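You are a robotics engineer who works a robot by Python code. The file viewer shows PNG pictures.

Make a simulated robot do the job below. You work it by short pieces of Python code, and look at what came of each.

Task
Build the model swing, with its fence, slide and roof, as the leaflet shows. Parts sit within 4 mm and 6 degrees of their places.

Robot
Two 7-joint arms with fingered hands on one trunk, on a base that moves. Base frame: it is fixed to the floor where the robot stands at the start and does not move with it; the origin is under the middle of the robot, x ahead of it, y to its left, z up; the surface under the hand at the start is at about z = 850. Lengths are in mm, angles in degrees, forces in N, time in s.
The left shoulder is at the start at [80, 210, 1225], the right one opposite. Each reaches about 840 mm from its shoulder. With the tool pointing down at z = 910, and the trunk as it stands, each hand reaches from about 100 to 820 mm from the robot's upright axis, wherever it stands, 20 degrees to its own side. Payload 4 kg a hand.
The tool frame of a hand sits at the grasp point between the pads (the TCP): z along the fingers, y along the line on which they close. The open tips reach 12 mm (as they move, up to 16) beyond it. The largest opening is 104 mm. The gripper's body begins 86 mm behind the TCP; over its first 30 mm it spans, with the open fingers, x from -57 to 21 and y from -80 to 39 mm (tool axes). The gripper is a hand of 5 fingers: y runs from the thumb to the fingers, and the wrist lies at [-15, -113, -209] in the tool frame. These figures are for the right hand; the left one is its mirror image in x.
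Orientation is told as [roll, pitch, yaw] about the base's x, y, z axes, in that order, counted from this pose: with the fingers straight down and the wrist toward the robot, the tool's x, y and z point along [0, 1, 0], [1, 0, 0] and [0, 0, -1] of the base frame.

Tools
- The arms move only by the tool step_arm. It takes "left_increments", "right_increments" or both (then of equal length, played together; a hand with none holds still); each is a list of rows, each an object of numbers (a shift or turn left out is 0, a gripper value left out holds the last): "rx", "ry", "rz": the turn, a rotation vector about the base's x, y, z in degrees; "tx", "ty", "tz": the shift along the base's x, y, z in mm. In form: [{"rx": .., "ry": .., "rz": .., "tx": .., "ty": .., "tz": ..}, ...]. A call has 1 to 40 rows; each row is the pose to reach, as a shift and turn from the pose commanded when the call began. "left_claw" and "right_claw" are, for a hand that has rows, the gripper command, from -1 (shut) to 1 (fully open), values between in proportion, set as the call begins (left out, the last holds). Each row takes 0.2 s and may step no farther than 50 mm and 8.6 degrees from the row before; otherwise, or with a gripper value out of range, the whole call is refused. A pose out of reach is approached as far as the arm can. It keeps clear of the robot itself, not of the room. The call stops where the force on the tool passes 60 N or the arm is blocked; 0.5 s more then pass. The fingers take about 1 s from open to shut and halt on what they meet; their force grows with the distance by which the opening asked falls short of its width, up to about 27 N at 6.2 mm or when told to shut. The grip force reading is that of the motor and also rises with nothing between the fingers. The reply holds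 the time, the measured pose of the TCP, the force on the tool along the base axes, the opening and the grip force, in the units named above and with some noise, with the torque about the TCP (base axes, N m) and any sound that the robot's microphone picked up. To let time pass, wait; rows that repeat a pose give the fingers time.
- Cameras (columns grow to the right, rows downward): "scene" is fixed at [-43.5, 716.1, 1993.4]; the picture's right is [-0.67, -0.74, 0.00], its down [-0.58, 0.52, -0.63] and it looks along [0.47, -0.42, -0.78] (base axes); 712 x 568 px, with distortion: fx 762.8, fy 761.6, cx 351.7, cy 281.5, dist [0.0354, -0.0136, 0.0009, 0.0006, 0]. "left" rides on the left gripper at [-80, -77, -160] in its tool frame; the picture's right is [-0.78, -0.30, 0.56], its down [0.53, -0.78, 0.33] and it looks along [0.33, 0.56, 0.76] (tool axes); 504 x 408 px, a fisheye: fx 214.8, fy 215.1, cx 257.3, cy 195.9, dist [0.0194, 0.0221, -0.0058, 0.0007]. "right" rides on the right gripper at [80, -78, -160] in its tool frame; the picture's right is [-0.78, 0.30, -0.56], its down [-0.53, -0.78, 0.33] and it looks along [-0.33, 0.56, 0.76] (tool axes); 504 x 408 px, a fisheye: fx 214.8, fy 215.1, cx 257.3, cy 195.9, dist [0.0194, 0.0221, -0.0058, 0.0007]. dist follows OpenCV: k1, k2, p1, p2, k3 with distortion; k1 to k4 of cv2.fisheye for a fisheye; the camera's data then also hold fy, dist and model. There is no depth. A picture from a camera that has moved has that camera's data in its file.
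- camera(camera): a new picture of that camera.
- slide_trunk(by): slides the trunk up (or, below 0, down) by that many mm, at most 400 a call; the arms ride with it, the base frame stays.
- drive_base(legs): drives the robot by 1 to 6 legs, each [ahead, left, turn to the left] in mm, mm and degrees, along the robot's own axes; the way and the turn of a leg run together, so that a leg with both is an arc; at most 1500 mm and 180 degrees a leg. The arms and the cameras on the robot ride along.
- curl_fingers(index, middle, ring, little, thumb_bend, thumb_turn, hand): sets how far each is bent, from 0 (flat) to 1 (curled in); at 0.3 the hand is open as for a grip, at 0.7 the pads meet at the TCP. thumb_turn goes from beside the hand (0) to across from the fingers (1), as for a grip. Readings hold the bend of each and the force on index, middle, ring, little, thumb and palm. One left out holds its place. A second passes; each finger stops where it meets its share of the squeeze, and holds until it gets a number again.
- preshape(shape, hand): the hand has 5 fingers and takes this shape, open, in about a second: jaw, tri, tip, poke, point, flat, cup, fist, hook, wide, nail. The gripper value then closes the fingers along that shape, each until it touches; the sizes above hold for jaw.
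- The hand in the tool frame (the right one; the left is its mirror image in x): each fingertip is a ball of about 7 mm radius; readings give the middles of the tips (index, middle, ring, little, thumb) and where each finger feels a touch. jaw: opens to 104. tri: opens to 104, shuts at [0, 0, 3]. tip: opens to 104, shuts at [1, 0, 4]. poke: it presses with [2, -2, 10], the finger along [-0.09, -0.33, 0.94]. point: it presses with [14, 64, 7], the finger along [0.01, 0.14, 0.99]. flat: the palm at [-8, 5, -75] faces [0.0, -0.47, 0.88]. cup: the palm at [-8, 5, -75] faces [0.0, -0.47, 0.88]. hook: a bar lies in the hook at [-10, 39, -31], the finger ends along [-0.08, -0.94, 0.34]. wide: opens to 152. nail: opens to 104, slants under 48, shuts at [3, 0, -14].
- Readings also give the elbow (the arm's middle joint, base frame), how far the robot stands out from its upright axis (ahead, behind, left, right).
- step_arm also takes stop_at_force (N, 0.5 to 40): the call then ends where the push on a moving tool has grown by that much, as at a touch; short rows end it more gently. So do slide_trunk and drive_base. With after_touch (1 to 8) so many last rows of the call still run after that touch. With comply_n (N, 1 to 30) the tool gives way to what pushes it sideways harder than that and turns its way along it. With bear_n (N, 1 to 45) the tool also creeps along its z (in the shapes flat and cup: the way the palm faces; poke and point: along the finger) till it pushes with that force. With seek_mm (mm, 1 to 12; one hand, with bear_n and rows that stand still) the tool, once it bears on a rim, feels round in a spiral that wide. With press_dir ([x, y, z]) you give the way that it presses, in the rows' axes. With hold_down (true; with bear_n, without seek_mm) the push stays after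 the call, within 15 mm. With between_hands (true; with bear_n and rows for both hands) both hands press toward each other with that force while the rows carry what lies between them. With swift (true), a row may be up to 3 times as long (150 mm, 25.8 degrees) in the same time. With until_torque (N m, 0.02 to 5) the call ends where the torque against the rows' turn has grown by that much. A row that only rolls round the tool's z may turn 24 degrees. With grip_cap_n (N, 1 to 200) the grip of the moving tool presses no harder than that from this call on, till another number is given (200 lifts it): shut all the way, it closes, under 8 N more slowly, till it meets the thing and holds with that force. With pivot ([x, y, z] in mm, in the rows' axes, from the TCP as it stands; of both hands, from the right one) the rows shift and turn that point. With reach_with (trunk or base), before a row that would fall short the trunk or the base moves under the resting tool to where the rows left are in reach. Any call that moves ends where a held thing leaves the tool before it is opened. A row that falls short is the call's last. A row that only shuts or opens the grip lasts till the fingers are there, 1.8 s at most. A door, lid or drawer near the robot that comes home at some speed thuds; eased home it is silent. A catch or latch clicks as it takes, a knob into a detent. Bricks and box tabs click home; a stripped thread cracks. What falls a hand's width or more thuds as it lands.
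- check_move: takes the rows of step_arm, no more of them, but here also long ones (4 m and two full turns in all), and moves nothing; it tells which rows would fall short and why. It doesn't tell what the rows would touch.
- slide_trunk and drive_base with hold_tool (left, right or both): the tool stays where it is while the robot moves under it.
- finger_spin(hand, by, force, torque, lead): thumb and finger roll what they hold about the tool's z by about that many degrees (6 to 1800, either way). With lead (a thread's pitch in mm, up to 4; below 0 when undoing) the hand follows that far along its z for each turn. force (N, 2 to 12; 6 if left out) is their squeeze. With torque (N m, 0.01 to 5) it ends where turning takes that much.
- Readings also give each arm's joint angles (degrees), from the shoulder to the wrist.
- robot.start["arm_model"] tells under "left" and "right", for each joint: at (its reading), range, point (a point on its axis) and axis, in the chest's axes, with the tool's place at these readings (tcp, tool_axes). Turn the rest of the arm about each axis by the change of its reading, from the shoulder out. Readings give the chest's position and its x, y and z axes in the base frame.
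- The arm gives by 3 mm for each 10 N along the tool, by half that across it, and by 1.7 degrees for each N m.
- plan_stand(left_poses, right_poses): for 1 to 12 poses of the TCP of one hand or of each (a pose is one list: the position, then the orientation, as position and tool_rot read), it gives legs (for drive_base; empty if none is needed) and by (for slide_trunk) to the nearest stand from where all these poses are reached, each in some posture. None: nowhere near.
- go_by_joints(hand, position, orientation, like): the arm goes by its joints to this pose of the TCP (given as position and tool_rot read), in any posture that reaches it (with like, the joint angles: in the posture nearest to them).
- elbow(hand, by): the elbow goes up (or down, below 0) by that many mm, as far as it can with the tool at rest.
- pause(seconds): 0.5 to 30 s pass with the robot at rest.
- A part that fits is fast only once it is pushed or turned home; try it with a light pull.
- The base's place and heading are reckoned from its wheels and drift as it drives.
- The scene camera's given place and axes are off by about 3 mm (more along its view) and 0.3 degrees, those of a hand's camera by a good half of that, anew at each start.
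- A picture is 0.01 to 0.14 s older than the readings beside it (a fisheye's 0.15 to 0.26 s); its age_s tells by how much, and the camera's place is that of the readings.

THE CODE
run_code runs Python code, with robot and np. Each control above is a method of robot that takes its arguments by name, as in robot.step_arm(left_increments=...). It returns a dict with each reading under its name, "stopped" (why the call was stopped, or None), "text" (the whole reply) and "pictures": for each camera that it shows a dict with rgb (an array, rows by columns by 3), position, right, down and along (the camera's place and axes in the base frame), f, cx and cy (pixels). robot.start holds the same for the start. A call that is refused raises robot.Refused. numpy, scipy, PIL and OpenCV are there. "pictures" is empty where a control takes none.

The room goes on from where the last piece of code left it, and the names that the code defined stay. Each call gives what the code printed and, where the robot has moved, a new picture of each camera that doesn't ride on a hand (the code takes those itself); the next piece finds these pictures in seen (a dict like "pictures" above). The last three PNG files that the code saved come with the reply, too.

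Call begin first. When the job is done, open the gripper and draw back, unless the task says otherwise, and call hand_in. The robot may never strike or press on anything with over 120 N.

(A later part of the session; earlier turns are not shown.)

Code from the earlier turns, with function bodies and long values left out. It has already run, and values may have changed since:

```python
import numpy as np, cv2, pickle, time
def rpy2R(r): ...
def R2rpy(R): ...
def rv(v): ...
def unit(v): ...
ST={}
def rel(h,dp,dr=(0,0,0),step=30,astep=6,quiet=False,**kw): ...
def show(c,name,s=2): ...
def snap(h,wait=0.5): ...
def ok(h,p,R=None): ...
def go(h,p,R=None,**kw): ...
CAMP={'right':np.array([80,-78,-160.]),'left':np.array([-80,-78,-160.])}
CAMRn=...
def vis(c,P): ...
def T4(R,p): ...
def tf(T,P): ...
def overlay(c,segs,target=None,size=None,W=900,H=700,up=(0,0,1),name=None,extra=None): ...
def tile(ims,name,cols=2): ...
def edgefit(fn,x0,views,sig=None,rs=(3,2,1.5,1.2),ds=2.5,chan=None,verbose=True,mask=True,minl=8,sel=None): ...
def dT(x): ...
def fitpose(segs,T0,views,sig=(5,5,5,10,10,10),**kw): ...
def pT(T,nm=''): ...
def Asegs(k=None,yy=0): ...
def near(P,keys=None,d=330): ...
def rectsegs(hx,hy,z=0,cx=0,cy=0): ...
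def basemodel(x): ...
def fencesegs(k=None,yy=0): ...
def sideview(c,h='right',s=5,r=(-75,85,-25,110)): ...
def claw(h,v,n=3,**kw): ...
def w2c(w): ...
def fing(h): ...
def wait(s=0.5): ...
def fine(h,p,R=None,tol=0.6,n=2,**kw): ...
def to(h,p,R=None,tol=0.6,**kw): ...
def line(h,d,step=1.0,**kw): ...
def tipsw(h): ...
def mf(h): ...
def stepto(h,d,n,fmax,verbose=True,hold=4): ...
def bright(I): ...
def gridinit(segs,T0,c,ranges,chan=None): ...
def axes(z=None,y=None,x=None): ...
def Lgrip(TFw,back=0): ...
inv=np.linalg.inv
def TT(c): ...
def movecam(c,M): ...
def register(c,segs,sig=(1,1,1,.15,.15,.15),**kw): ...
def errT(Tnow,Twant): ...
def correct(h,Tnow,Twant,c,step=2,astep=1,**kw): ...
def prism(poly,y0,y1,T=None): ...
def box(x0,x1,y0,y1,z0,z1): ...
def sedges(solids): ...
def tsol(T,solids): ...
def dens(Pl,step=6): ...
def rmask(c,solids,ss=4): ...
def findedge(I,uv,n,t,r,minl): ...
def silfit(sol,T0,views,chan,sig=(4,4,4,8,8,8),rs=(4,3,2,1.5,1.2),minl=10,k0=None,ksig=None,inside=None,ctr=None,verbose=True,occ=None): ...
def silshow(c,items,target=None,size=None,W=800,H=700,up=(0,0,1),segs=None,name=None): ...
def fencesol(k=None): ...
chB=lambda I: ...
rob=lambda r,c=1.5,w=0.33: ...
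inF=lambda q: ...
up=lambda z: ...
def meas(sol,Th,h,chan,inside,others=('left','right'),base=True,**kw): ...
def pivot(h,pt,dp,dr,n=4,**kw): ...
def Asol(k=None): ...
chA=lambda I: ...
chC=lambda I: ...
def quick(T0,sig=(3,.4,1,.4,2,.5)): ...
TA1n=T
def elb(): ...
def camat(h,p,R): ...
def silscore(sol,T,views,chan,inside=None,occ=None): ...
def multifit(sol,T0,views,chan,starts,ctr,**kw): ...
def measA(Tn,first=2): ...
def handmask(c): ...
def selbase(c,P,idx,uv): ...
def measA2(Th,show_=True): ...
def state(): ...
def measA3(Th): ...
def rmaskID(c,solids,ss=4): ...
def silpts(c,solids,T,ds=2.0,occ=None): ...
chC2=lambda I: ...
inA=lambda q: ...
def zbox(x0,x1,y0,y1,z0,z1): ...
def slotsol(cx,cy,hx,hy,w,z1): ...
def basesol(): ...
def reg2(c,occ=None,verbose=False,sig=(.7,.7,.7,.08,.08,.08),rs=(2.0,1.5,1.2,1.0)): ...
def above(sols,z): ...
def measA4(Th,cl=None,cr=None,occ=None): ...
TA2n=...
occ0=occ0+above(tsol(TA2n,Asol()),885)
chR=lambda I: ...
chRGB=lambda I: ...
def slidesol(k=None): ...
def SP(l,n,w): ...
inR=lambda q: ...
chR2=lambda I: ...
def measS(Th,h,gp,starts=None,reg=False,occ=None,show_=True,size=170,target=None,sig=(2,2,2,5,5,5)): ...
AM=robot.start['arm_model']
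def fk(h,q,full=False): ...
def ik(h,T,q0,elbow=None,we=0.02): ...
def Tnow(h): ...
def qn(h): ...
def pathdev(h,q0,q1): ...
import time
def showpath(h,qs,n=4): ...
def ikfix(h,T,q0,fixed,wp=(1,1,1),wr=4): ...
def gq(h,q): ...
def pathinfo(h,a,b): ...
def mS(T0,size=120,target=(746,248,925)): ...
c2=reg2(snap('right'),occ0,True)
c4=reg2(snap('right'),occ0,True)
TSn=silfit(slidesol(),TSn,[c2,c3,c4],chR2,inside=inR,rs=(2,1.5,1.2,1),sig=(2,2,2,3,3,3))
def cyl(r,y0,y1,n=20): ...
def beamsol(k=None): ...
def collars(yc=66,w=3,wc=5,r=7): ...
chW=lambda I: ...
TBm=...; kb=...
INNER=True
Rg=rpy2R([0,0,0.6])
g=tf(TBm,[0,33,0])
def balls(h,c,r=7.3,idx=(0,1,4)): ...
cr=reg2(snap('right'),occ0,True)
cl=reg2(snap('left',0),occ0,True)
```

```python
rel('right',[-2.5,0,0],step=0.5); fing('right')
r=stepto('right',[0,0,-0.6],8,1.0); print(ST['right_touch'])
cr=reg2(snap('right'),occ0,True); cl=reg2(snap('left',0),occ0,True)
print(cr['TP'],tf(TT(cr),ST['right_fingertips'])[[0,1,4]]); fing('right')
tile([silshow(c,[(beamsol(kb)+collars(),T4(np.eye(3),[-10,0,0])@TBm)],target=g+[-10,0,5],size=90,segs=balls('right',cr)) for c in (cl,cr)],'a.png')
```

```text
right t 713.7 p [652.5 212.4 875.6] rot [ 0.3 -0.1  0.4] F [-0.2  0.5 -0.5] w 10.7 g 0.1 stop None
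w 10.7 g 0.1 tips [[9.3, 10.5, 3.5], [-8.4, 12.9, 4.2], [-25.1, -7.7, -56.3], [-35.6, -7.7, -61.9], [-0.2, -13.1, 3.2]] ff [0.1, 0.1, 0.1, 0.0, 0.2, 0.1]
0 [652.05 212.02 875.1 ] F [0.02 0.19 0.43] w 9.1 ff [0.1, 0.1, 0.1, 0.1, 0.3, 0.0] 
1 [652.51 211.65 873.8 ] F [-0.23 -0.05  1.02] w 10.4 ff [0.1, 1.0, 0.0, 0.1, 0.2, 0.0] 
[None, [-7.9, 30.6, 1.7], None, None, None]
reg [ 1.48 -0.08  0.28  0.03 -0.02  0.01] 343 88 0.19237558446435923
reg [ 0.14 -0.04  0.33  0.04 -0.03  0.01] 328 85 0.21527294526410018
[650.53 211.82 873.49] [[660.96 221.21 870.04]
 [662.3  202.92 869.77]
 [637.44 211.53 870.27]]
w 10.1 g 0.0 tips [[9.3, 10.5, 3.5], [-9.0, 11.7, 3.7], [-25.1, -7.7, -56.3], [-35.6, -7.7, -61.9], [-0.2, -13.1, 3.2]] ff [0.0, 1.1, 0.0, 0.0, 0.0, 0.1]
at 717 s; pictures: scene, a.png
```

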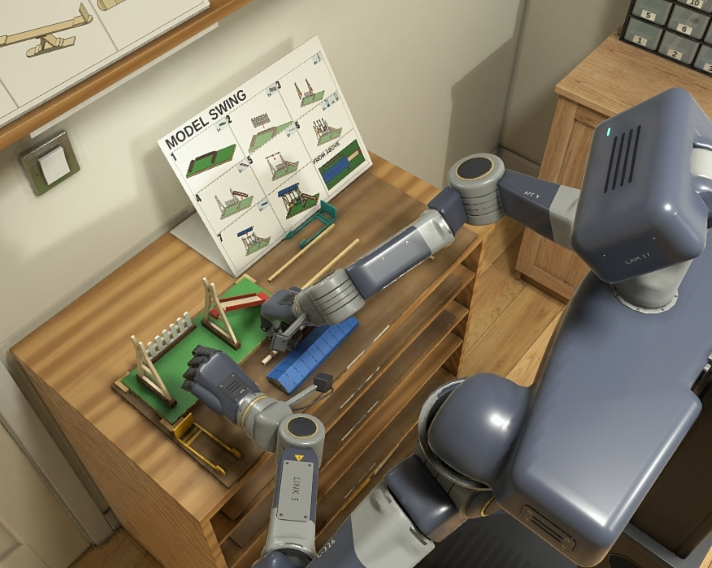

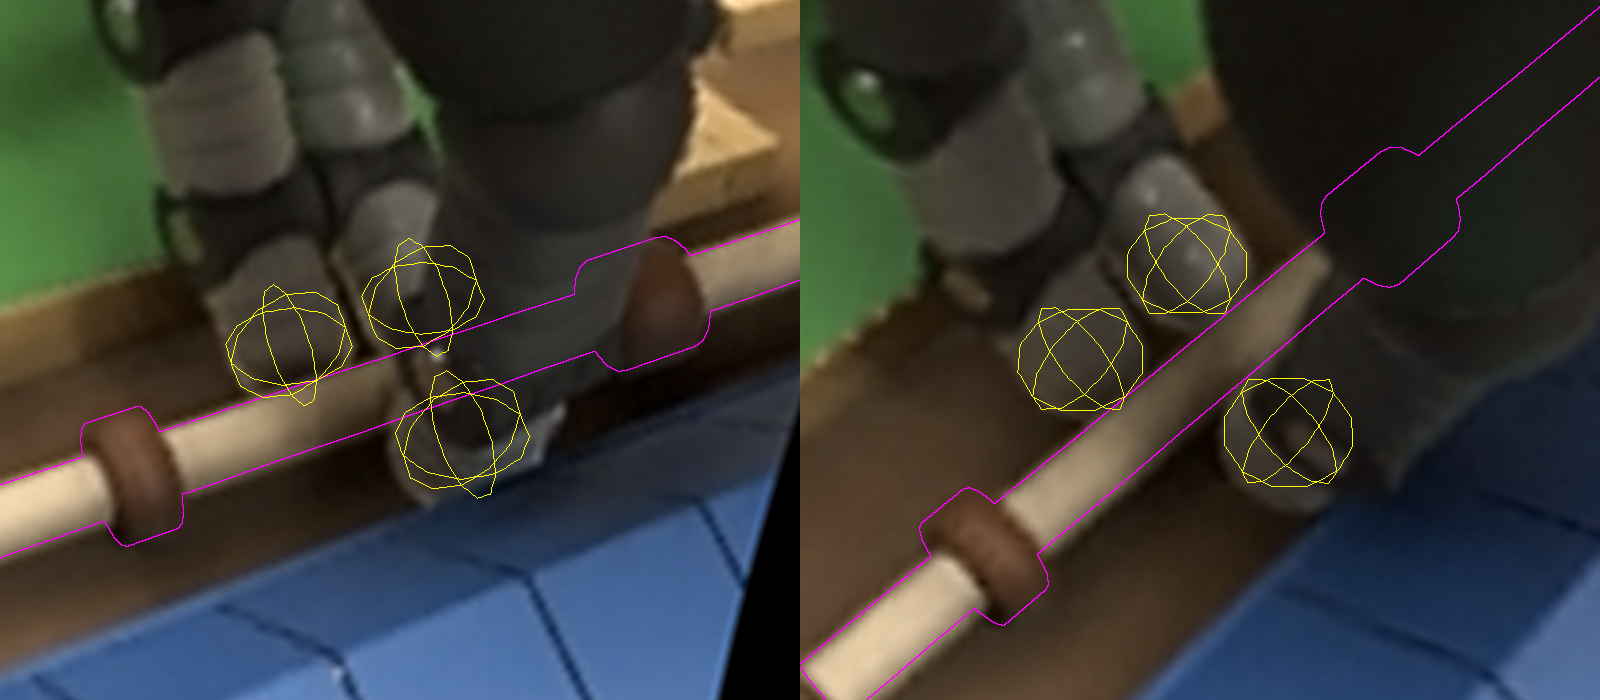

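```python
claw('right',-1,6,grip_cap_n=8); fing('right'); print(ST['right_touch'])
r=line('right',[0,0,12],step=1.5); fing('right')
if not r['stopped']: r=line('right',[0,0,25],step=4); fing('right')
cr=reg2(snap('right'),occ0,True); cl=reg2(snap('left',0),occ0,True)
Tn=T4(np.eye(3),[-10,0,37])@TBm
tile([silshow(c,[(beamsol(kb)+collars(),Tn)],size=200) for c in (cl,cr)],'a.png')
```

```text
w 2.5 g 8.3 tips [[8.0, 9.1, 3.4], [-9.0, 8.5, 3.6], [-25.1, -5.3, -64.9], [-36.3, -6.5, -70.1], [-0.7, -9.2, 2.9]] ff [4.5, 4.2, 0.0, 0.0, 8.4, 0.1]
[[9.5, 3.7, 4.7], [-8.8, 4.5, 4.8], None, None, [-0.3, -4.3, 4.0]]
right t 721.0 p [652.6 211.1 885.4] rot [ 0.3 -0.1  0.4] F [0.5 0.1 0.5] w 2.2 g 8.2 stop None
w 2.2 g 8.2 tips [[8.2, 8.8, 3.7], [-9.0, 8.5, 3.6], [-25.1, -5.3, -64.9], [-36.3, -6.5, -70.1], [-0.7, -9.2, 2.9]] ff [4.5, 4.0, 0.0, 0.1, 8.3, 0.1]
right t 722.7 p [650.8 212.3 911. ] rot [ 0.3 -0.1  0.4] F [-0.5 -0.4  0.5] w 2.2 g 8.4 stop None
w 2.2 g 8.4 tips [[8.2, 8.8, 3.7], [-9.0, 8.5, 3.6], [-25.1, -5.3, -64.9], [-36.3, -6.5, -70.1], [-0.7, -9.2, 2.9]] ff [4.5, 4.0, 0.1, 0.0, 8.2, 0.0]
reg [ 0.52  0.29  0.4   0.06  0.   -0.  ] 354 89 0.15143048954084637
reg [ 0.13  0.02  0.26  0.06 -0.04 -0.01] 322 92 0.2170275728599313
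at 723 s; pictures: scene, a.png
```

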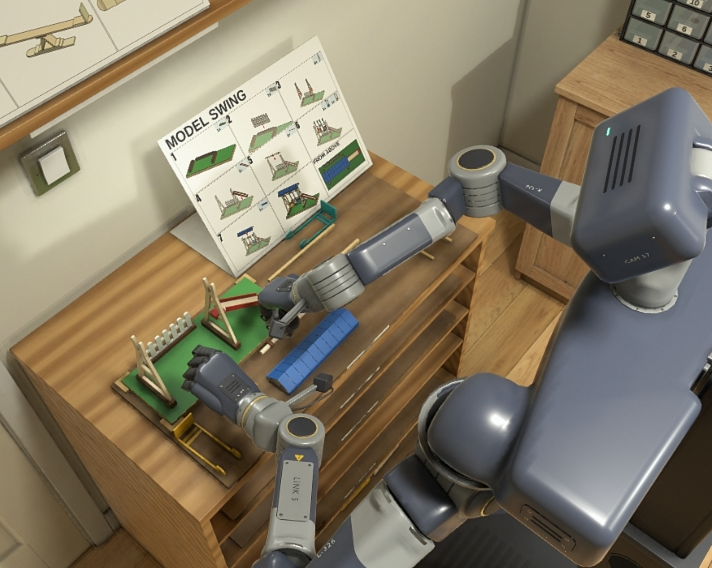

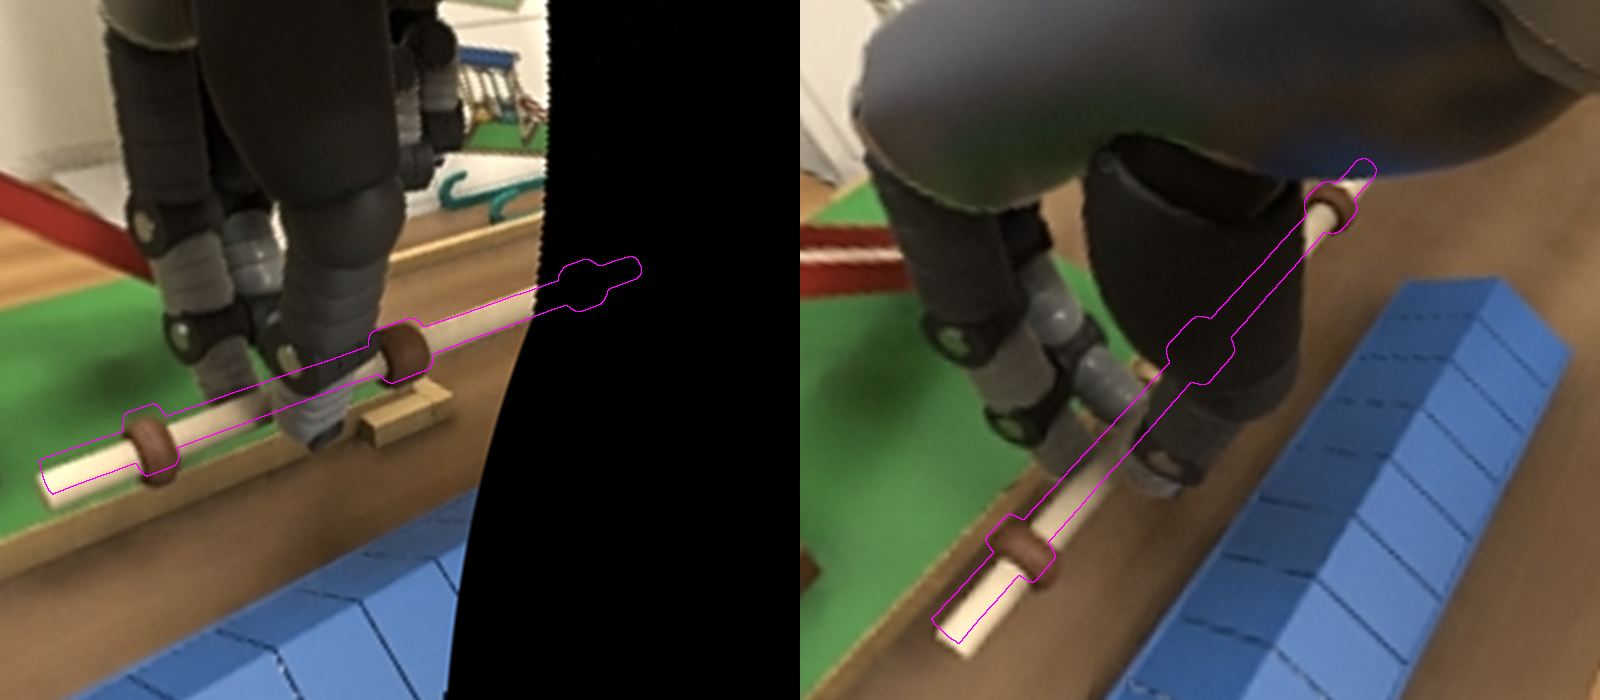

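```python
TBr=inv(TT(cr))@T4(np.eye(3),[0,0,-1.5])@Tn
go('right',[640,150,1060],Rg,step=20)
lib13='''
def handpts(h,w=20):
    """spheres (x,y,z,r) in tool frame, rough"""
    a=w/2+7
    S=[(8,a,3.5,8),(-9,a,3.5,8),(8,a+14,-6,9),(-9,a+14,-6,9),(10,a*.6+28,-30,11),(-10,a*.6+28,-30,11),(10,35,-60,13),(-10,35,-60,13),(-30,25,-55,16),(-44,20,-60,15),(-30,0,-60,12),
       (0,-a,3,9),(0,-a-14,-12,11),(0,-a*.6-28,-40,16),(-3,-45,-75,24),(-3,5,-90,26),(-33,5,-92,26),(-3,-40,-110,28),(-33,-40,-112,28),(-15,-65,-145,38),(-15,-90,-178,38),(-15,-113,-209,45),(80,-78,-165,26),(45,-80,-165,15)]
    S=np.array(S,float)
    if h=='left': S[:,0]*=-1
    return S
def hw(h,T,w=20):
    S=handpts(h,w); return np.c_[tf(T,S[:,:3]),S[:,3]]
def boxd(S,b):
    lo=np.array(b[0::2],float); hi=np.array(b[1::2],float); d=np.maximum(np.maximum(lo-S[:,:3],S[:,:3]-hi),0); return (np.linalg.norm(d,axis=1)-S[:,3]).min()
def sphd(A,B): return (np.linalg.norm(A[:,None,:3]-B[None,:,:3],axis=2)-A[:,None,3]-B[None,:,3]).min()
def armpts(h,q):
    F,p=fk(h,q,True); return np.c_[np.r_[np.linspace(p[3],p[5],7),np.linspace(p[1],p[3],5)],np.full(12,50.)]
def obsearch(h,pc,targets,obst,other=None,n=400,seed=0,rad=40,q0=None,top=5,w=10):
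    rng=np.random.default_rng(seed); q0=qn(h) if q0 is None else q0; out=[]; targets=np.array(targets,float); lo,hi=np.array(AM[h]['range']).T
    while len(out)<n and (seed:=seed+1)<200000:
        p=np.array(pc)+rng.uniform(-1,1,3)*rad; a=unit(unit(targets.mean(0)-p)+rng.normal(size=3)*.45)
        r=unit(np.cross(a,rng.normal(size=3))); Rc=np.c_[r,np.cross(a,r),a]; R=Rc@CAMRn[h].T; T=T4(R,p-R@CAMP[h])
        Q=(targets-p)@Rc
        if (Q[:,2]/np.linalg.norm(Q,axis=1)).min()<np.cos(np.radians(48)): continue
        S=hw(h,T,w); Sv=S[:-2]; V_=targets-p; V_/=np.linalg.norm(V_,axis=1,keepdims=True); D=Sv[:,:3]-p; t=D@V_.T
        if (np.sqrt(np.maximum((D**2).sum(1)[:,None]-t**2,0))-Sv[:,3:]<4)[t>0].any(): continue
        d=min(boxd(S,b) for b in obst)
        if other is not None: d=min(d,sphd(S,other))
        if d<20: continue
        ang=np.linalg.norm(errT(Tnow(h),T)[1]); out.append((ang+np.linalg.norm(p-pc)*.5,T,d))
    out.sort(key=lambda o:o[0]); res=[]
    for s,T,d in out[:40]:
        q,e,err=ik(h,T,q0)
        if err<1 and min((q-lo).min(),(hi-q).min())>8 and min(boxd(armpts(h,q),b) for b in obst)>15 and (other is None or sphd(armpts(h,q),other)>15):
            res.append(T); print(len(res)-1,np.round(T[:3,3]),np.round(R2rpy(T[:3,:3])),'cam',np.round(tf(T,CAMP[h])),'clr',round(d),'q',np.round(q))
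            if len(res)>=top: break
    return res
OBST=[(535,1100,-500,560,700,890),(700,810,255,447,860,1055),(730,765,150,280,860,955),(830,1000,-260,160,860,1150),(815,1100,-600,900,1380,1420)]
'''
open('lib13.py','w').write(lib13); exec(lib13)
Tbeam_hand=T4(Rg,[745,384,1012])
oth=np.r_[hw('right',Tbeam_hand),hw('right',T4(Rg,[745,384,1060])),armpts('right',ik('right',Tbeam_hand,qn('right'))[0])]
print(ik('right',Tbeam_hand,qn('right')))
Ts=obsearch('left',[680,600,1050],[[745,440,1005],[745,426,1028],[745,276,1028],[745,262,1005],[745,351,885]],OBST,oth)
```

```text
right t 725.8 p [ 640.5  148.9 1059.2] rot [-0.2  0.3  0.5] F [-0.8  0.3 -0.6] w 1.5 g 7.5 stop None
(array([-43.61,  87.36, -64.  ,   5.  ,  34.47, -62.51,  54.31]), array([ 427.42,  115.11, 1210.3 ]), 24.9)
at 726 s; pictures: scene
```

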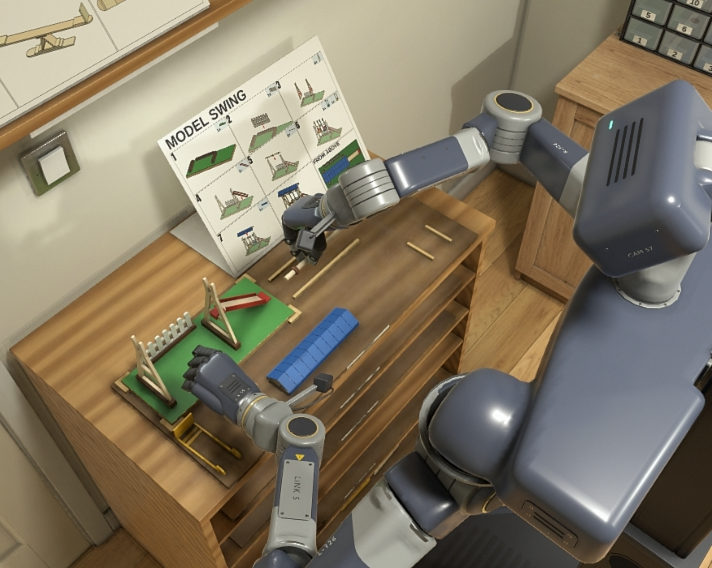

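```python
Rb=rpy2R([0,-35,0.6]); Tbeam_hand=T4(Rb,[745,384,1012]); qb=ik('right',Tbeam_hand,qn('right')); print(qb)
print(ok('right',[745,384,1050],Rb),ok('right',[745,384,1008],Rb))
oth=np.r_[hw('right',Tbeam_hand),hw('right',T4(Rb,[745,384,1060])),armpts('right',qb[0])]
tg=[[745,440,1005],[745,426,1028],[745,276,1028],[745,262,1005],[745,351,885]]
t0=time.time()
Ts=obsearch('left',[640,640,1080],tg,OBST,oth,rad=70,n=150); print(time.time()-t0)
Ts2=obsearch('left',[540,480,1000],tg,OBST,oth,rad=70,n=150); print(time.time()-t0)
```

```text
(array([-37.74,  80.62, -99.83,  30.9 ,  17.6 , -65.45,  96.48]), array([ 444.71,   87.55, 1187.33]), 0.0)
True True
0 [ 730.  620. 1014.] [ -2. -24. -43.] cam [ 578.  661. 1131.] clr 125 q [  53.   84. -100.   12.  -20.   82.   88.]
1 [ 787.  521. 1007.] [ 22. -43. -59.] cam [ 602.  571. 1041.] clr 45 q [ 57.  71. -85.  36. -17.  61.  64.]
2 [739. 507. 999.] [-52. -34.  -1.] cam [ 585.  588. 1088.] clr 45 q [ 63.  67. -90.  39.  -9.  62. 113.]
3 [743. 502. 955.] [-29. -39. -22.] cam [ 586.  573. 1045.] clr 36 q [ 57.  68. -91.  31. -13.  67.  95.]
4 [746. 615. 993.] [ 28. -17. -72.] cam [ 574.  669. 1069.] clr 100 q [ 55.  83. -99.  21. -23.  76.  55.]
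4.6922383308410645
0 [658. 489. 959.] [ -2. -38.  -9.] cam [ 488.  440. 1040.] clr 31 q [  93.   69. -111.   98.  -45.   -2.  113.]
1 [665. 477. 963.] [  6. -43. -25.] cam [ 480.  459. 1021.] clr 20 q [  95.   58. -101.   91.  -39.   18.   88.]
2 [650. 479. 949.] [ -0. -35. -11.] cam [ 481.  430. 1035.] clr 31 q [  92.   72. -114.   99.  -46.   -5.  115.]
3 [718. 513. 940.] [ 22. -43. -45.] cam [526. 515. 972.] clr 29 q [ 80.  55. -88.  67. -29.  37.  63.]
4 [ 713.  523. 1008.] [ 37. -33. -46.] cam [ 522.  491. 1034.] clr 31 q [ 86.  68. -96.  87. -47.  14.  82.]
15.487763404846191
at 726 s; pictures: scene
```

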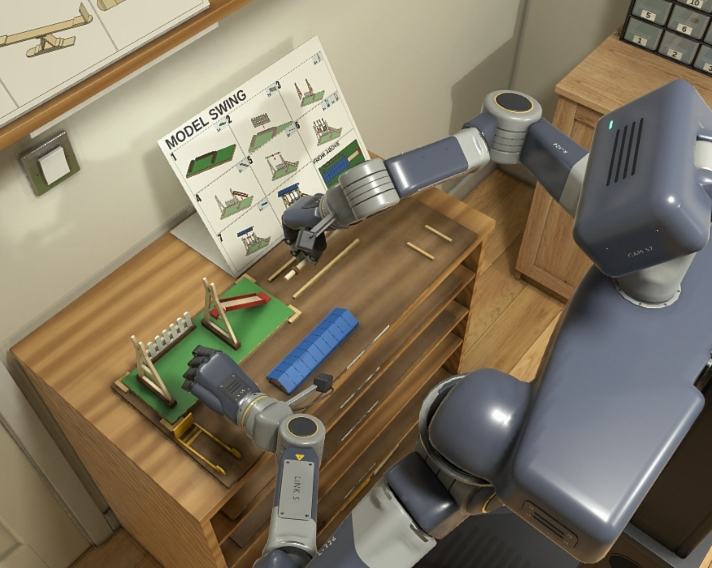

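```python
Ts3=obsearch('left',[700,540,1150],tg,OBST,oth,rad=50,n=150,top=8)
```

```text
0 [ 816.  512. 1086.] [-25. -32. -21.] cam [ 665.  565. 1197.] clr 58 q [ 47.  86. -94.  22. -14.  65. 114.]
1 [ 772.  491. 1006.] [-23.  -4. -25.] cam [ 686.  518. 1179.] clr 20 q [  42.   90. -111.   25.  -25.   68.  131.]
2 [ 788.  510. 1010.] [-14. -22. -37.] cam [ 653.  561. 1142.] clr 36 q [  43.   84. -101.   17.  -20.   72.  104.]
3 [ 801.  520. 1016.] [  5. -15. -50.] cam [ 657.  548. 1144.] clr 33 q [  42.   89. -105.   22.  -25.   67.   94.]
4 [752. 499. 991.] [-35. -11. -13.] cam [ 650.  550. 1149.] clr 33 q [  54.   84. -106.   37.  -19.   59.  132.]
5 [ 777.  537. 1034.] [ -7. -10. -38.] cam [ 656.  555. 1186.] clr 58 q [  45.   92. -108.   23.  -26.   70.  111.]
6 [ 772.  536. 1040.] [-36. -11.  -5.] cam [ 663.  574. 1198.] clr 72 q [  55.   89. -106.   36.  -18.   57.  140.]
7 [740. 507. 976.] [-38.  -9. -16.] cam [ 650.  572. 1137.] clr 41 q [  50.   81. -105.   26.  -19.   70.  130.]
at 726 s; pictures: none, as the robot has not moved
```

```python
go('left',[630,390,965],[0,-43,0],step=20)
go('left',[640,520,990],[-5,-33,-10],step=25)
OL4=([775,528,1018],[-15,-15,-30])
go('left',*OL4,step=25); print(qn('left'))
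go('right',[650,250,1075],Rb,step=20)
go('right',[745,384,1065],Rb,step=20); print(qn('right')); elb(); fing('right')
cr=reg2(snap('right'),occ0,True); cl=reg2(snap('left',0),occ0,True)
Tn=TT(cr)@TBr
tile([silshow(c,[(beamsol(kb)+collars(),Tn),(Asol(),TA1n),(Asol(),TA2n)],target=[745,351,1020],size=260) for c in (cl,cr)],'a.png'); show(cl,'b.png')
```

```text
left t 726.9 p [630.4 390.3 965. ] rot [  0.  -43.   -0.2] F [-0.1  0.3 -0.3] w 8.9 g 0.1 stop None
left t 728.7 p [641.1 518.  990.9] rot [ -4.9 -33.1  -9.9] F [-0.  -0.3 -0.7] w 8.9 g 0.0 stop None
left t 730.6 p [ 774.7  528.5 1018. ] rot [-15.2 -15.  -29.9] F [0.1 0.3 0. ] w 8.9 g 0.1 stop None
[ 50.4  85.8 -93.3  30.4 -36.4  66.2 119.2]
right t 732.4 p [ 652.3  252.1 1074.8] rot [  0.5 -35.3   0.4] F [ 0.4  0.6 -0.2] w 2.8 g 8.0 stop None
right t 735.3 p [ 744.2  384.8 1064.2] rot [ -0.4 -35.1   0.7] F [ 0.2 -0.3  0.5] w 1.2 g 8.4 stop None
[-34.6  85.2 -95.   37.8  17.4 -70.6  90.9]
elbows [ 378.54  585.31 1211.1 ] [ 455.8    77.32 1211.3 ]
w 1.2 g 8.4 tips [[9.1, 7.5, 4.3], [-8.8, 9.0, 4.4], [-24.7, -4.4, -66.4], [-36.3, -6.5, -70.1], [0.1, -10.8, 2.3]] ff [4.2, 3.9, 0.0, 0.1, 8.0, 0.0]
reg [ 0.98 -0.56 -0.23 -0.03 -0.04  0.03] 336 117 0.2091559180959793
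reg [ 0.98 -0.16  0.05 -0.05 -0.05  0.06] 349 132 0.23649788614003858
at 736 s; pictures: scene, a.png, b.png
```

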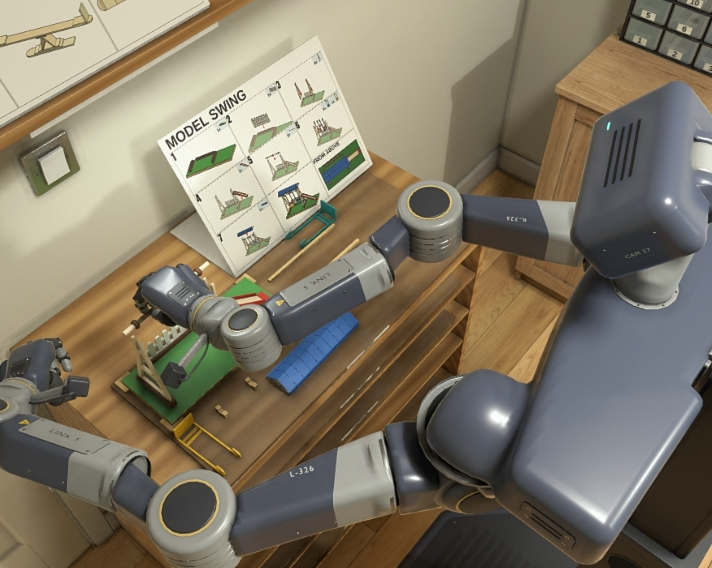

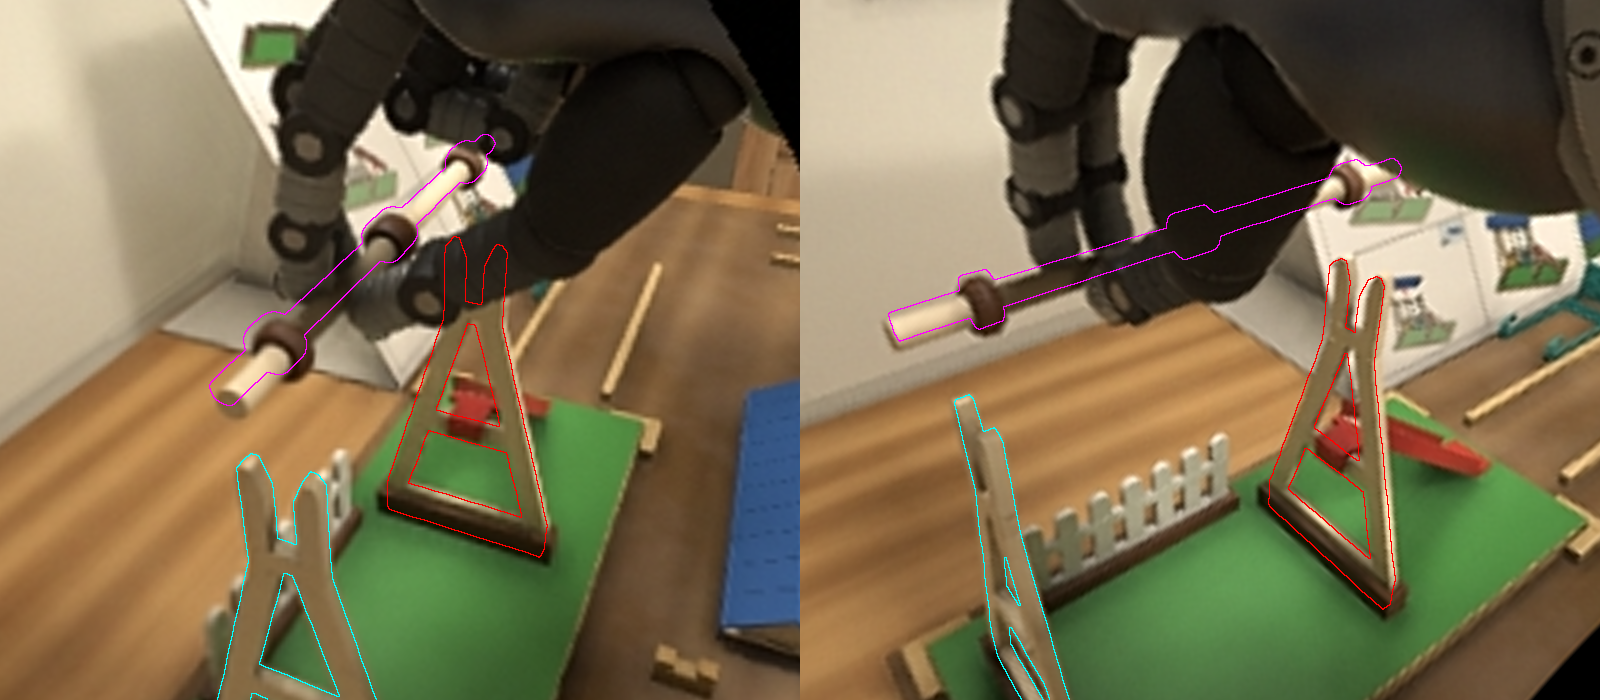

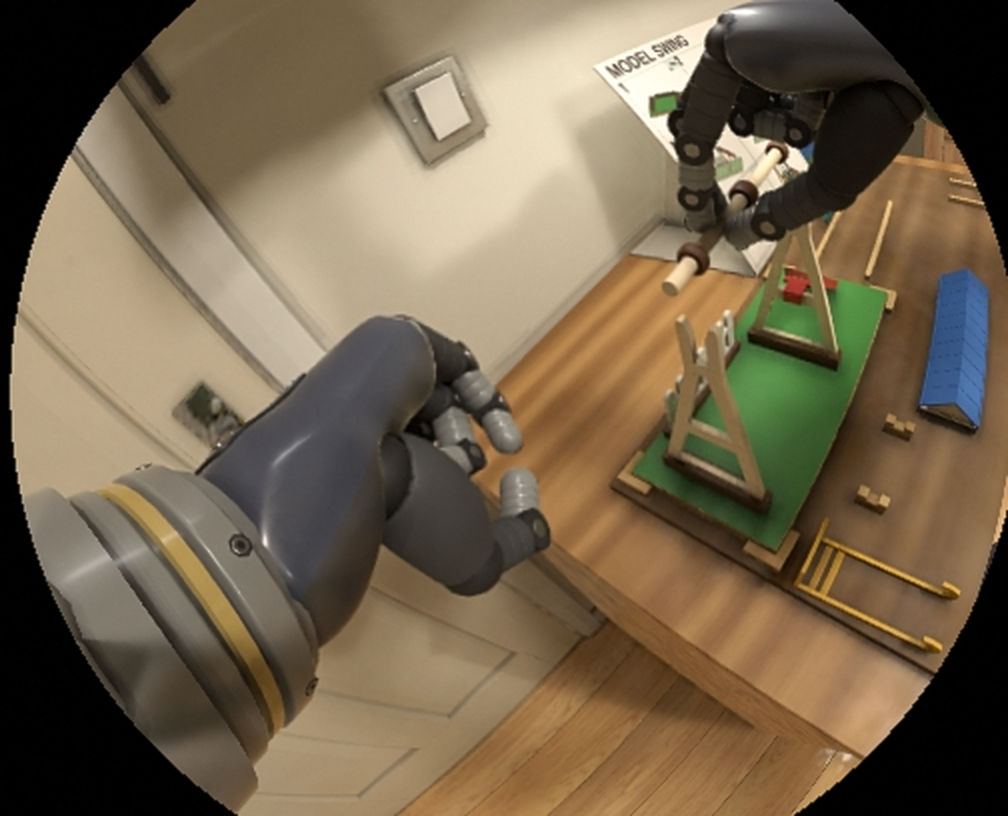

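```python
chCol=lambda I: 400*(I[...,0]-I[...,1])/(I.sum(-1)+30)
def hocc(h,c,w=8,sc=1.0):
    S=hw(h,TT(c),w); return [prism([(x+r*sc*np.cos(a),z+r*sc*np.sin(a)) for a in np.arange(8)*np.pi/4],y-r*sc*.8,y+r*sc*.8) for x,y,z,r in S[:-2]]
def fitB(T0,views,show_=True):
    global INNER
    INNER=False
    try:
        T=silfit(collars(66,3,5,7.2),T0,views,chCol,rs=(4,3,2,1.5,1.2),minl=6,sig=(4,4,4,4,.01,4),ctr=np.zeros(3),occ=None)
    finally: INNER=True
    return T
Tn=fitB(Tn,[cl,cr]); print('ends',tf(Tn,[[0,75,0],[0,-75,0]]))
oc=hocc('right',cr)+tsol(Tn,beamsol(kb)+collars())
TA1m=silfit(Asol(),TA1n,[cl,cr],chC2,inside=inA,rs=(3,2,1.5,1.2),sig=(.5,.3,.2,3,.3,.5),ctr=np.array([0,-2,5.]),occ=oc+occ0[:0])
TA2m=silfit(Asol(),TA2n,[cl,cr,c2,c4],chC2,inside=inA,rs=(3,2,1.5,1.2),sig=(.5,.3,.2,3,.3,.5),ctr=np.array([0,-2,5.]),occ=tsol(TSn,slidesol()))
for T in (TA1n,TA1m,TA2n,TA2m): print(tf(T,[[0,-2,0],[0,-2,128],[0,-2,156]]).tolist())
tile([silshow(c,[(beamsol(kb)+collars(),Tn),(Asol(),TA1m),(Asol(),TA2m)],target=[745,351,1020],size=230) for c in (cl,cr)],'a.png')
```

```text
sil [-1.67  1.46 -0.47  1.44  0.    1.1  -0.35] n [101, 54] med [0.27, 0.42] sd [0.16 0.48 0.51 0.33 0.01 0.14]
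ends [[ 744.3   427.52 1059.05]
 [ 750.37  277.64 1059.19]]
sil [-0.44  0.29 -0.19 -0.21 -0.09  0.44  0.26] n [348, 355] med [0.14, 0.16] sd [0.22 0.12 0.16 0.1  0.12 0.2 ]
sil [ 0.22  0.26 -0.04 -1.62 -0.15  0.11  0.18] n [172, 308, 390, 167] med [0.2, 0.2, 0.18, 0.24] sd [0.17 0.13 0.14 0.08 0.11 0.2 ]
[[744.383689411392, 425.7832828991029, 872.4752531697565], [744.1805891550366, 425.47783742788624, 1000.4747275958258], [744.1361609739589, 425.4110212310576, 1028.4746126265286]]
[[743.9459621429954, 426.05172154694105, 872.2812988892373], [743.5360313048307, 426.2077823659829, 1000.2805473312835], [743.4463589339822, 426.2419206701483, 1028.2803829279812]]
[[745.5180429982892, 275.883311552808, 871.8664298255559], [745.413683868947, 279.3199169446041, 999.8202451362109], [745.3908553094035, 280.07167437405946, 1027.8101422354166]]
[[745.288537643031, 275.75989387799535, 871.8270219693], [745.5325546660777, 275.5894881436679, 999.826675943747], [745.5859333898692, 275.55221188928374, 1027.8266002506573]]
at 736 s; pictures: a.png
```

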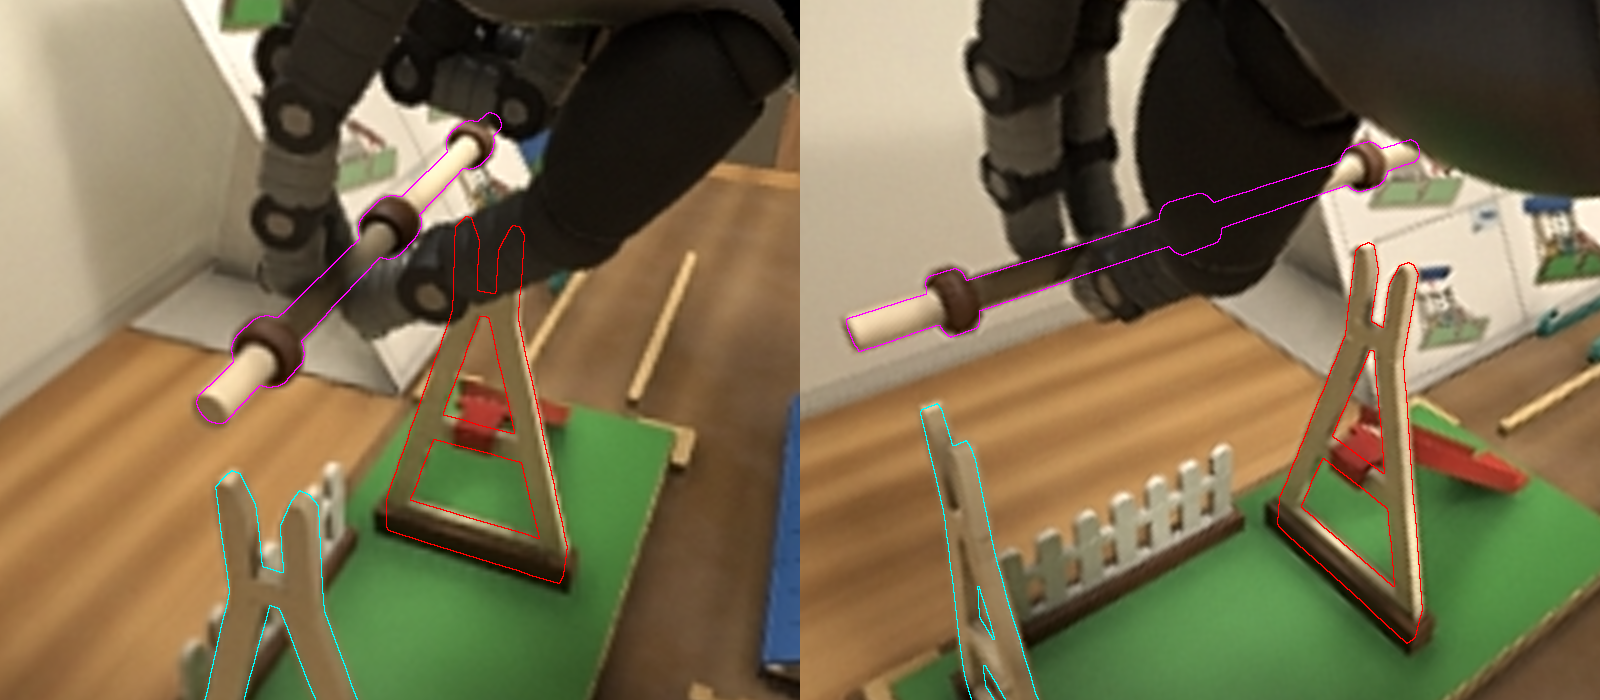

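```python
TA1n,TA2n=TA1m,TA2m
TBg=T4(rv([0,0,0.7]),[744.7,350.9,1004.2])
def spinlike(Tg,T):
    """goal with the same spin about Y as T"""
    a=T[:3,1]; b=Tg[:3,1]; w=np.cross(a,b); return T4(rv(np.degrees(w))@T[:3,:3],Tg[:3,3])
def measB(size=230):
    global TBr,cr,cl
    cr=reg2(snap('right'),occ0); cl=reg2(snap('left',0),occ0)
    T=fitB(TT(cr)@TBr,[cl,cr]); TBr=inv(TT(cr))@T
    print('ends',np.round(tf(T,[[0,75.3,0],[0,-75.3,0]])-tf(TBg,[[0,75.3,0],[0,-75.3,0]]),1).tolist())
    tile([silshow(c,[(beamsol(kb)+collars(),T),(Asol(),TA1n),(Asol(),TA2n)],target=[745,361,1015],size=size) for c in (cl,cr)],'a.png'); return T
TBr=inv(TT(cr))@Tn
correct('right',Tn,up(34)@spinlike(TBg,Tn),cr,step=4)
Tn=measB(); fing('right')
```

```text
correct [ -1.73  -1.59 -20.89] [ 0.05  0.   -1.62]
sil [ 0.02  0.23  0.1   0.31  0.    0.12 -0.28] n [86, 48] med [0.2, 0.29] sd [0.16 0.47 0.49 0.34 0.01 0.17]
ends [[-1.3, 0.1, 34.2], [-0.6, 0.1, 34.3]]
w 1.2 g 8.1 tips [[9.1, 7.5, 4.3], [-8.8, 9.0, 4.4], [-24.7, -4.4, -66.4], [-36.3, -6.5, -70.1], [0.1, -10.8, 2.3]] ff [4.2, 3.8, 0.0, 0.0, 8.0, 0.0]
at 738 s; pictures: scene, a.png
```

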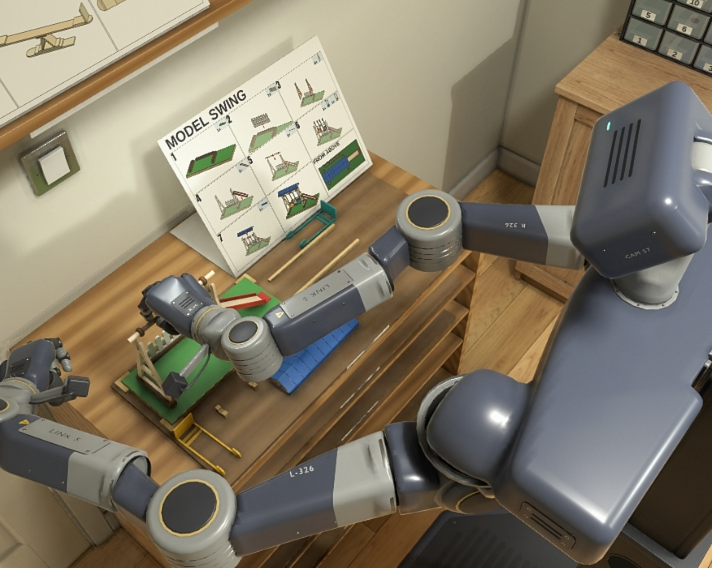

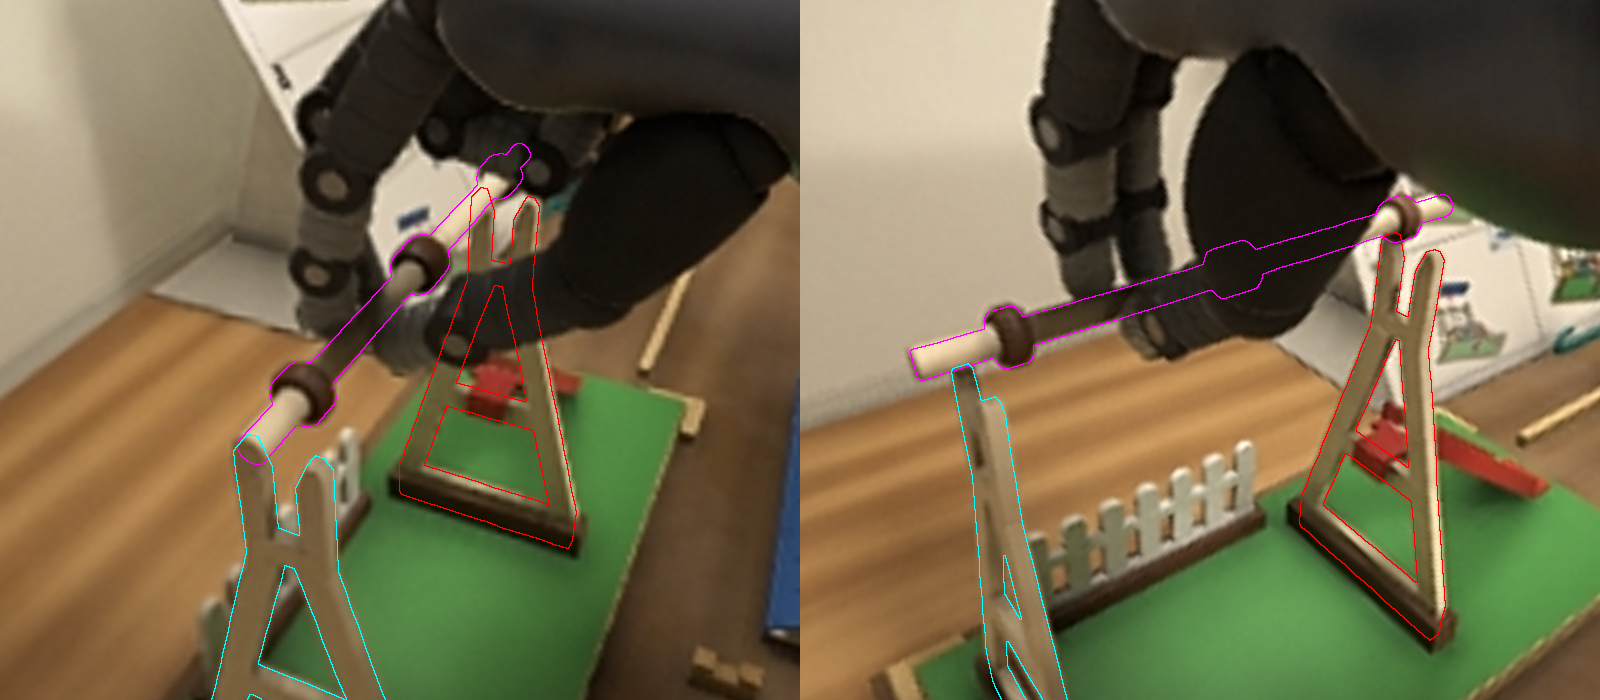

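```python
correct('right',Tn,up(33)@spinlike(TBg,Tn),cr,step=4)
r=line('right',[0,0,-13],step=1,stop_at_force=2); print(mf('right'))
Tn=measB(); fing('right')
```

```text
correct [ 1.12 -0.08 -1.23] [ 0.02  0.   -0.3 ]
right t 741.6 p [ 743.5  383.8 1029.9] rot [ -0.6 -35.   -0.7] F [ 0.3 -0.1  0.1] w 1.6 g 7.9 stop None
[-0.16  0.35 -0.02]
sil [-0.45 -0.4  -0.26  0.   -0.   -1.21 -0.28] n [71, 58] med [0.25, 0.28] sd [0.17 0.41 0.45 0.37 0.01 0.19]
ends [[0.9, 0.2, 20.8], [-0.8, 0.2, 19.2]]
w 1.6 g 8.1 tips [[9.1, 7.5, 4.3], [-8.4, 8.1, 5.0], [-24.7, -4.4, -66.4], [-36.3, -6.5, -70.1], [0.1, -10.8, 2.3]] ff [3.6, 4.5, 0.1, 0.0, 7.9, 0.0]
at 742 s; pictures: scene, a.png
```

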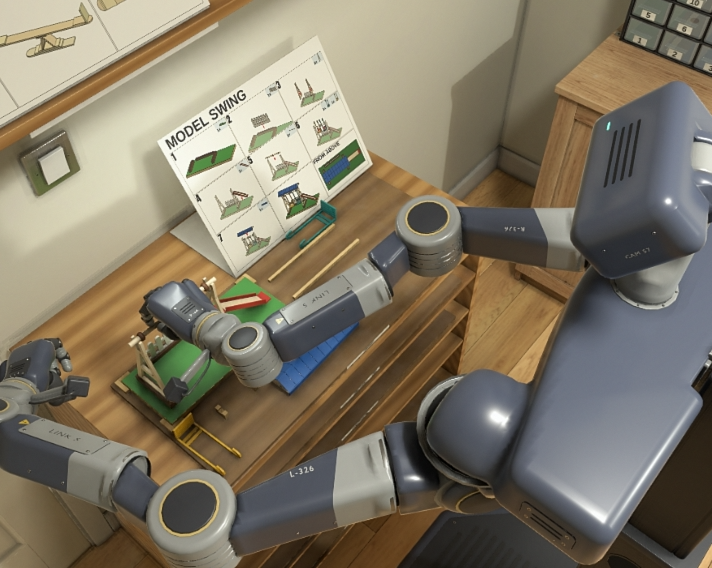

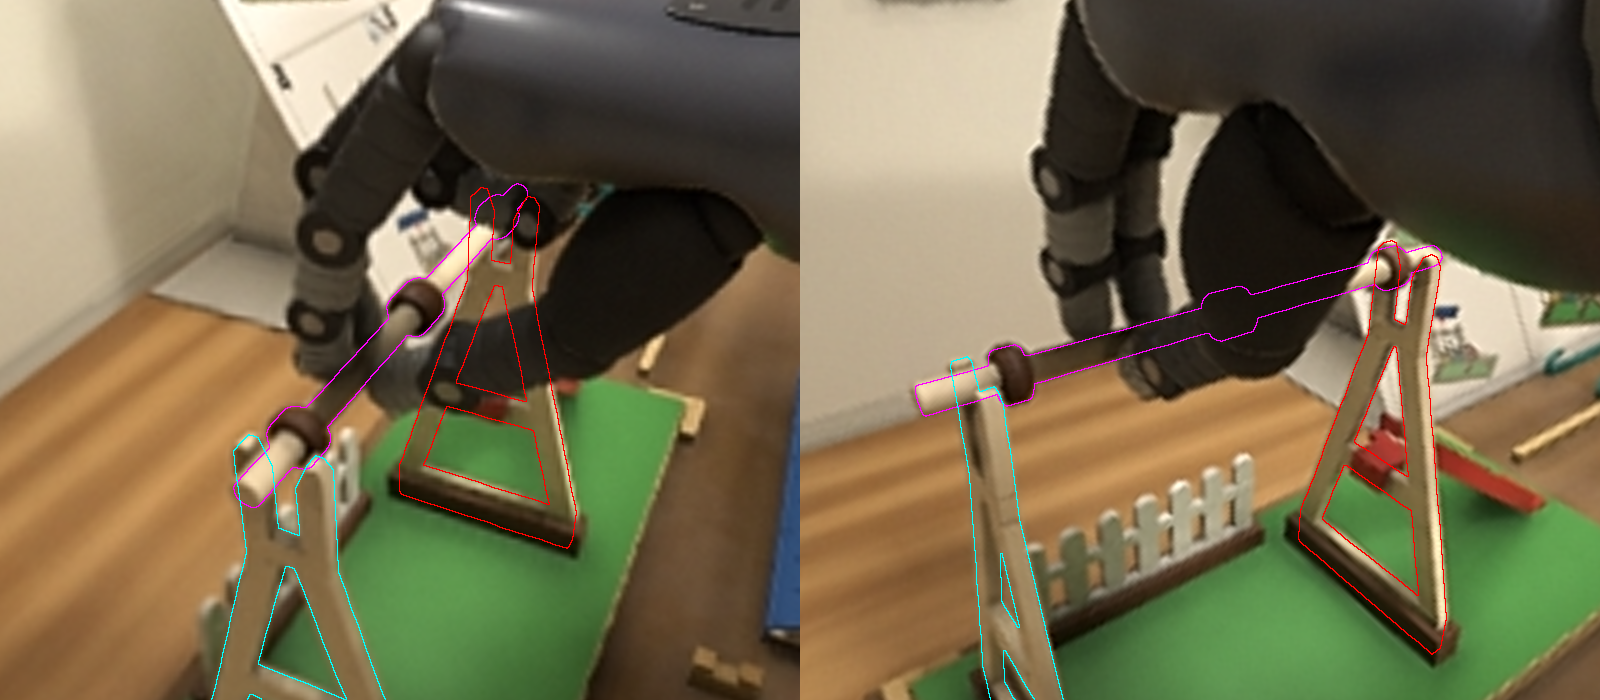

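```python
correct('right',Tn,up(19.5)@spinlike(TBg,Tn),cr,step=4)
r=line('right',[0,0,-10],step=0.7,stop_at_force=1.5); print(mf('right'))
Tn=measB(); fing('right')
```

```text
correct [-0.45 -0.21 -0.84] [-0.61 -0.01  0.65]
right t 745.8 p [ 742.6  383.5 1018.9] rot [ -1.2 -35.2   0.1] F [ 0.1 -0.3 -0.5] w 1.6 g 7.9 stop None
[ 0.7 -0.3  0. ]
sil [-0.46  0.27  0.33  0.79  0.   -0.39 -0.23] n [62, 52] med [0.18, 0.24] sd [0.16 0.47 0.49 0.43 0.01 0.22]
ends [[-0.7, 0.4, 10.7], [-0.8, 0.5, 7.9]]
w 2.1 g 7.7 tips [[9.1, 7.5, 4.3], [-8.6, 7.9, 4.4], [-24.7, -4.4, -66.4], [-36.3, -6.5, -70.1], [0.1, -10.8, 2.3]] ff [3.7, 4.7, 0.1, 0.1, 8.5, 0.0]
at 746 s; pictures: scene, a.png
```

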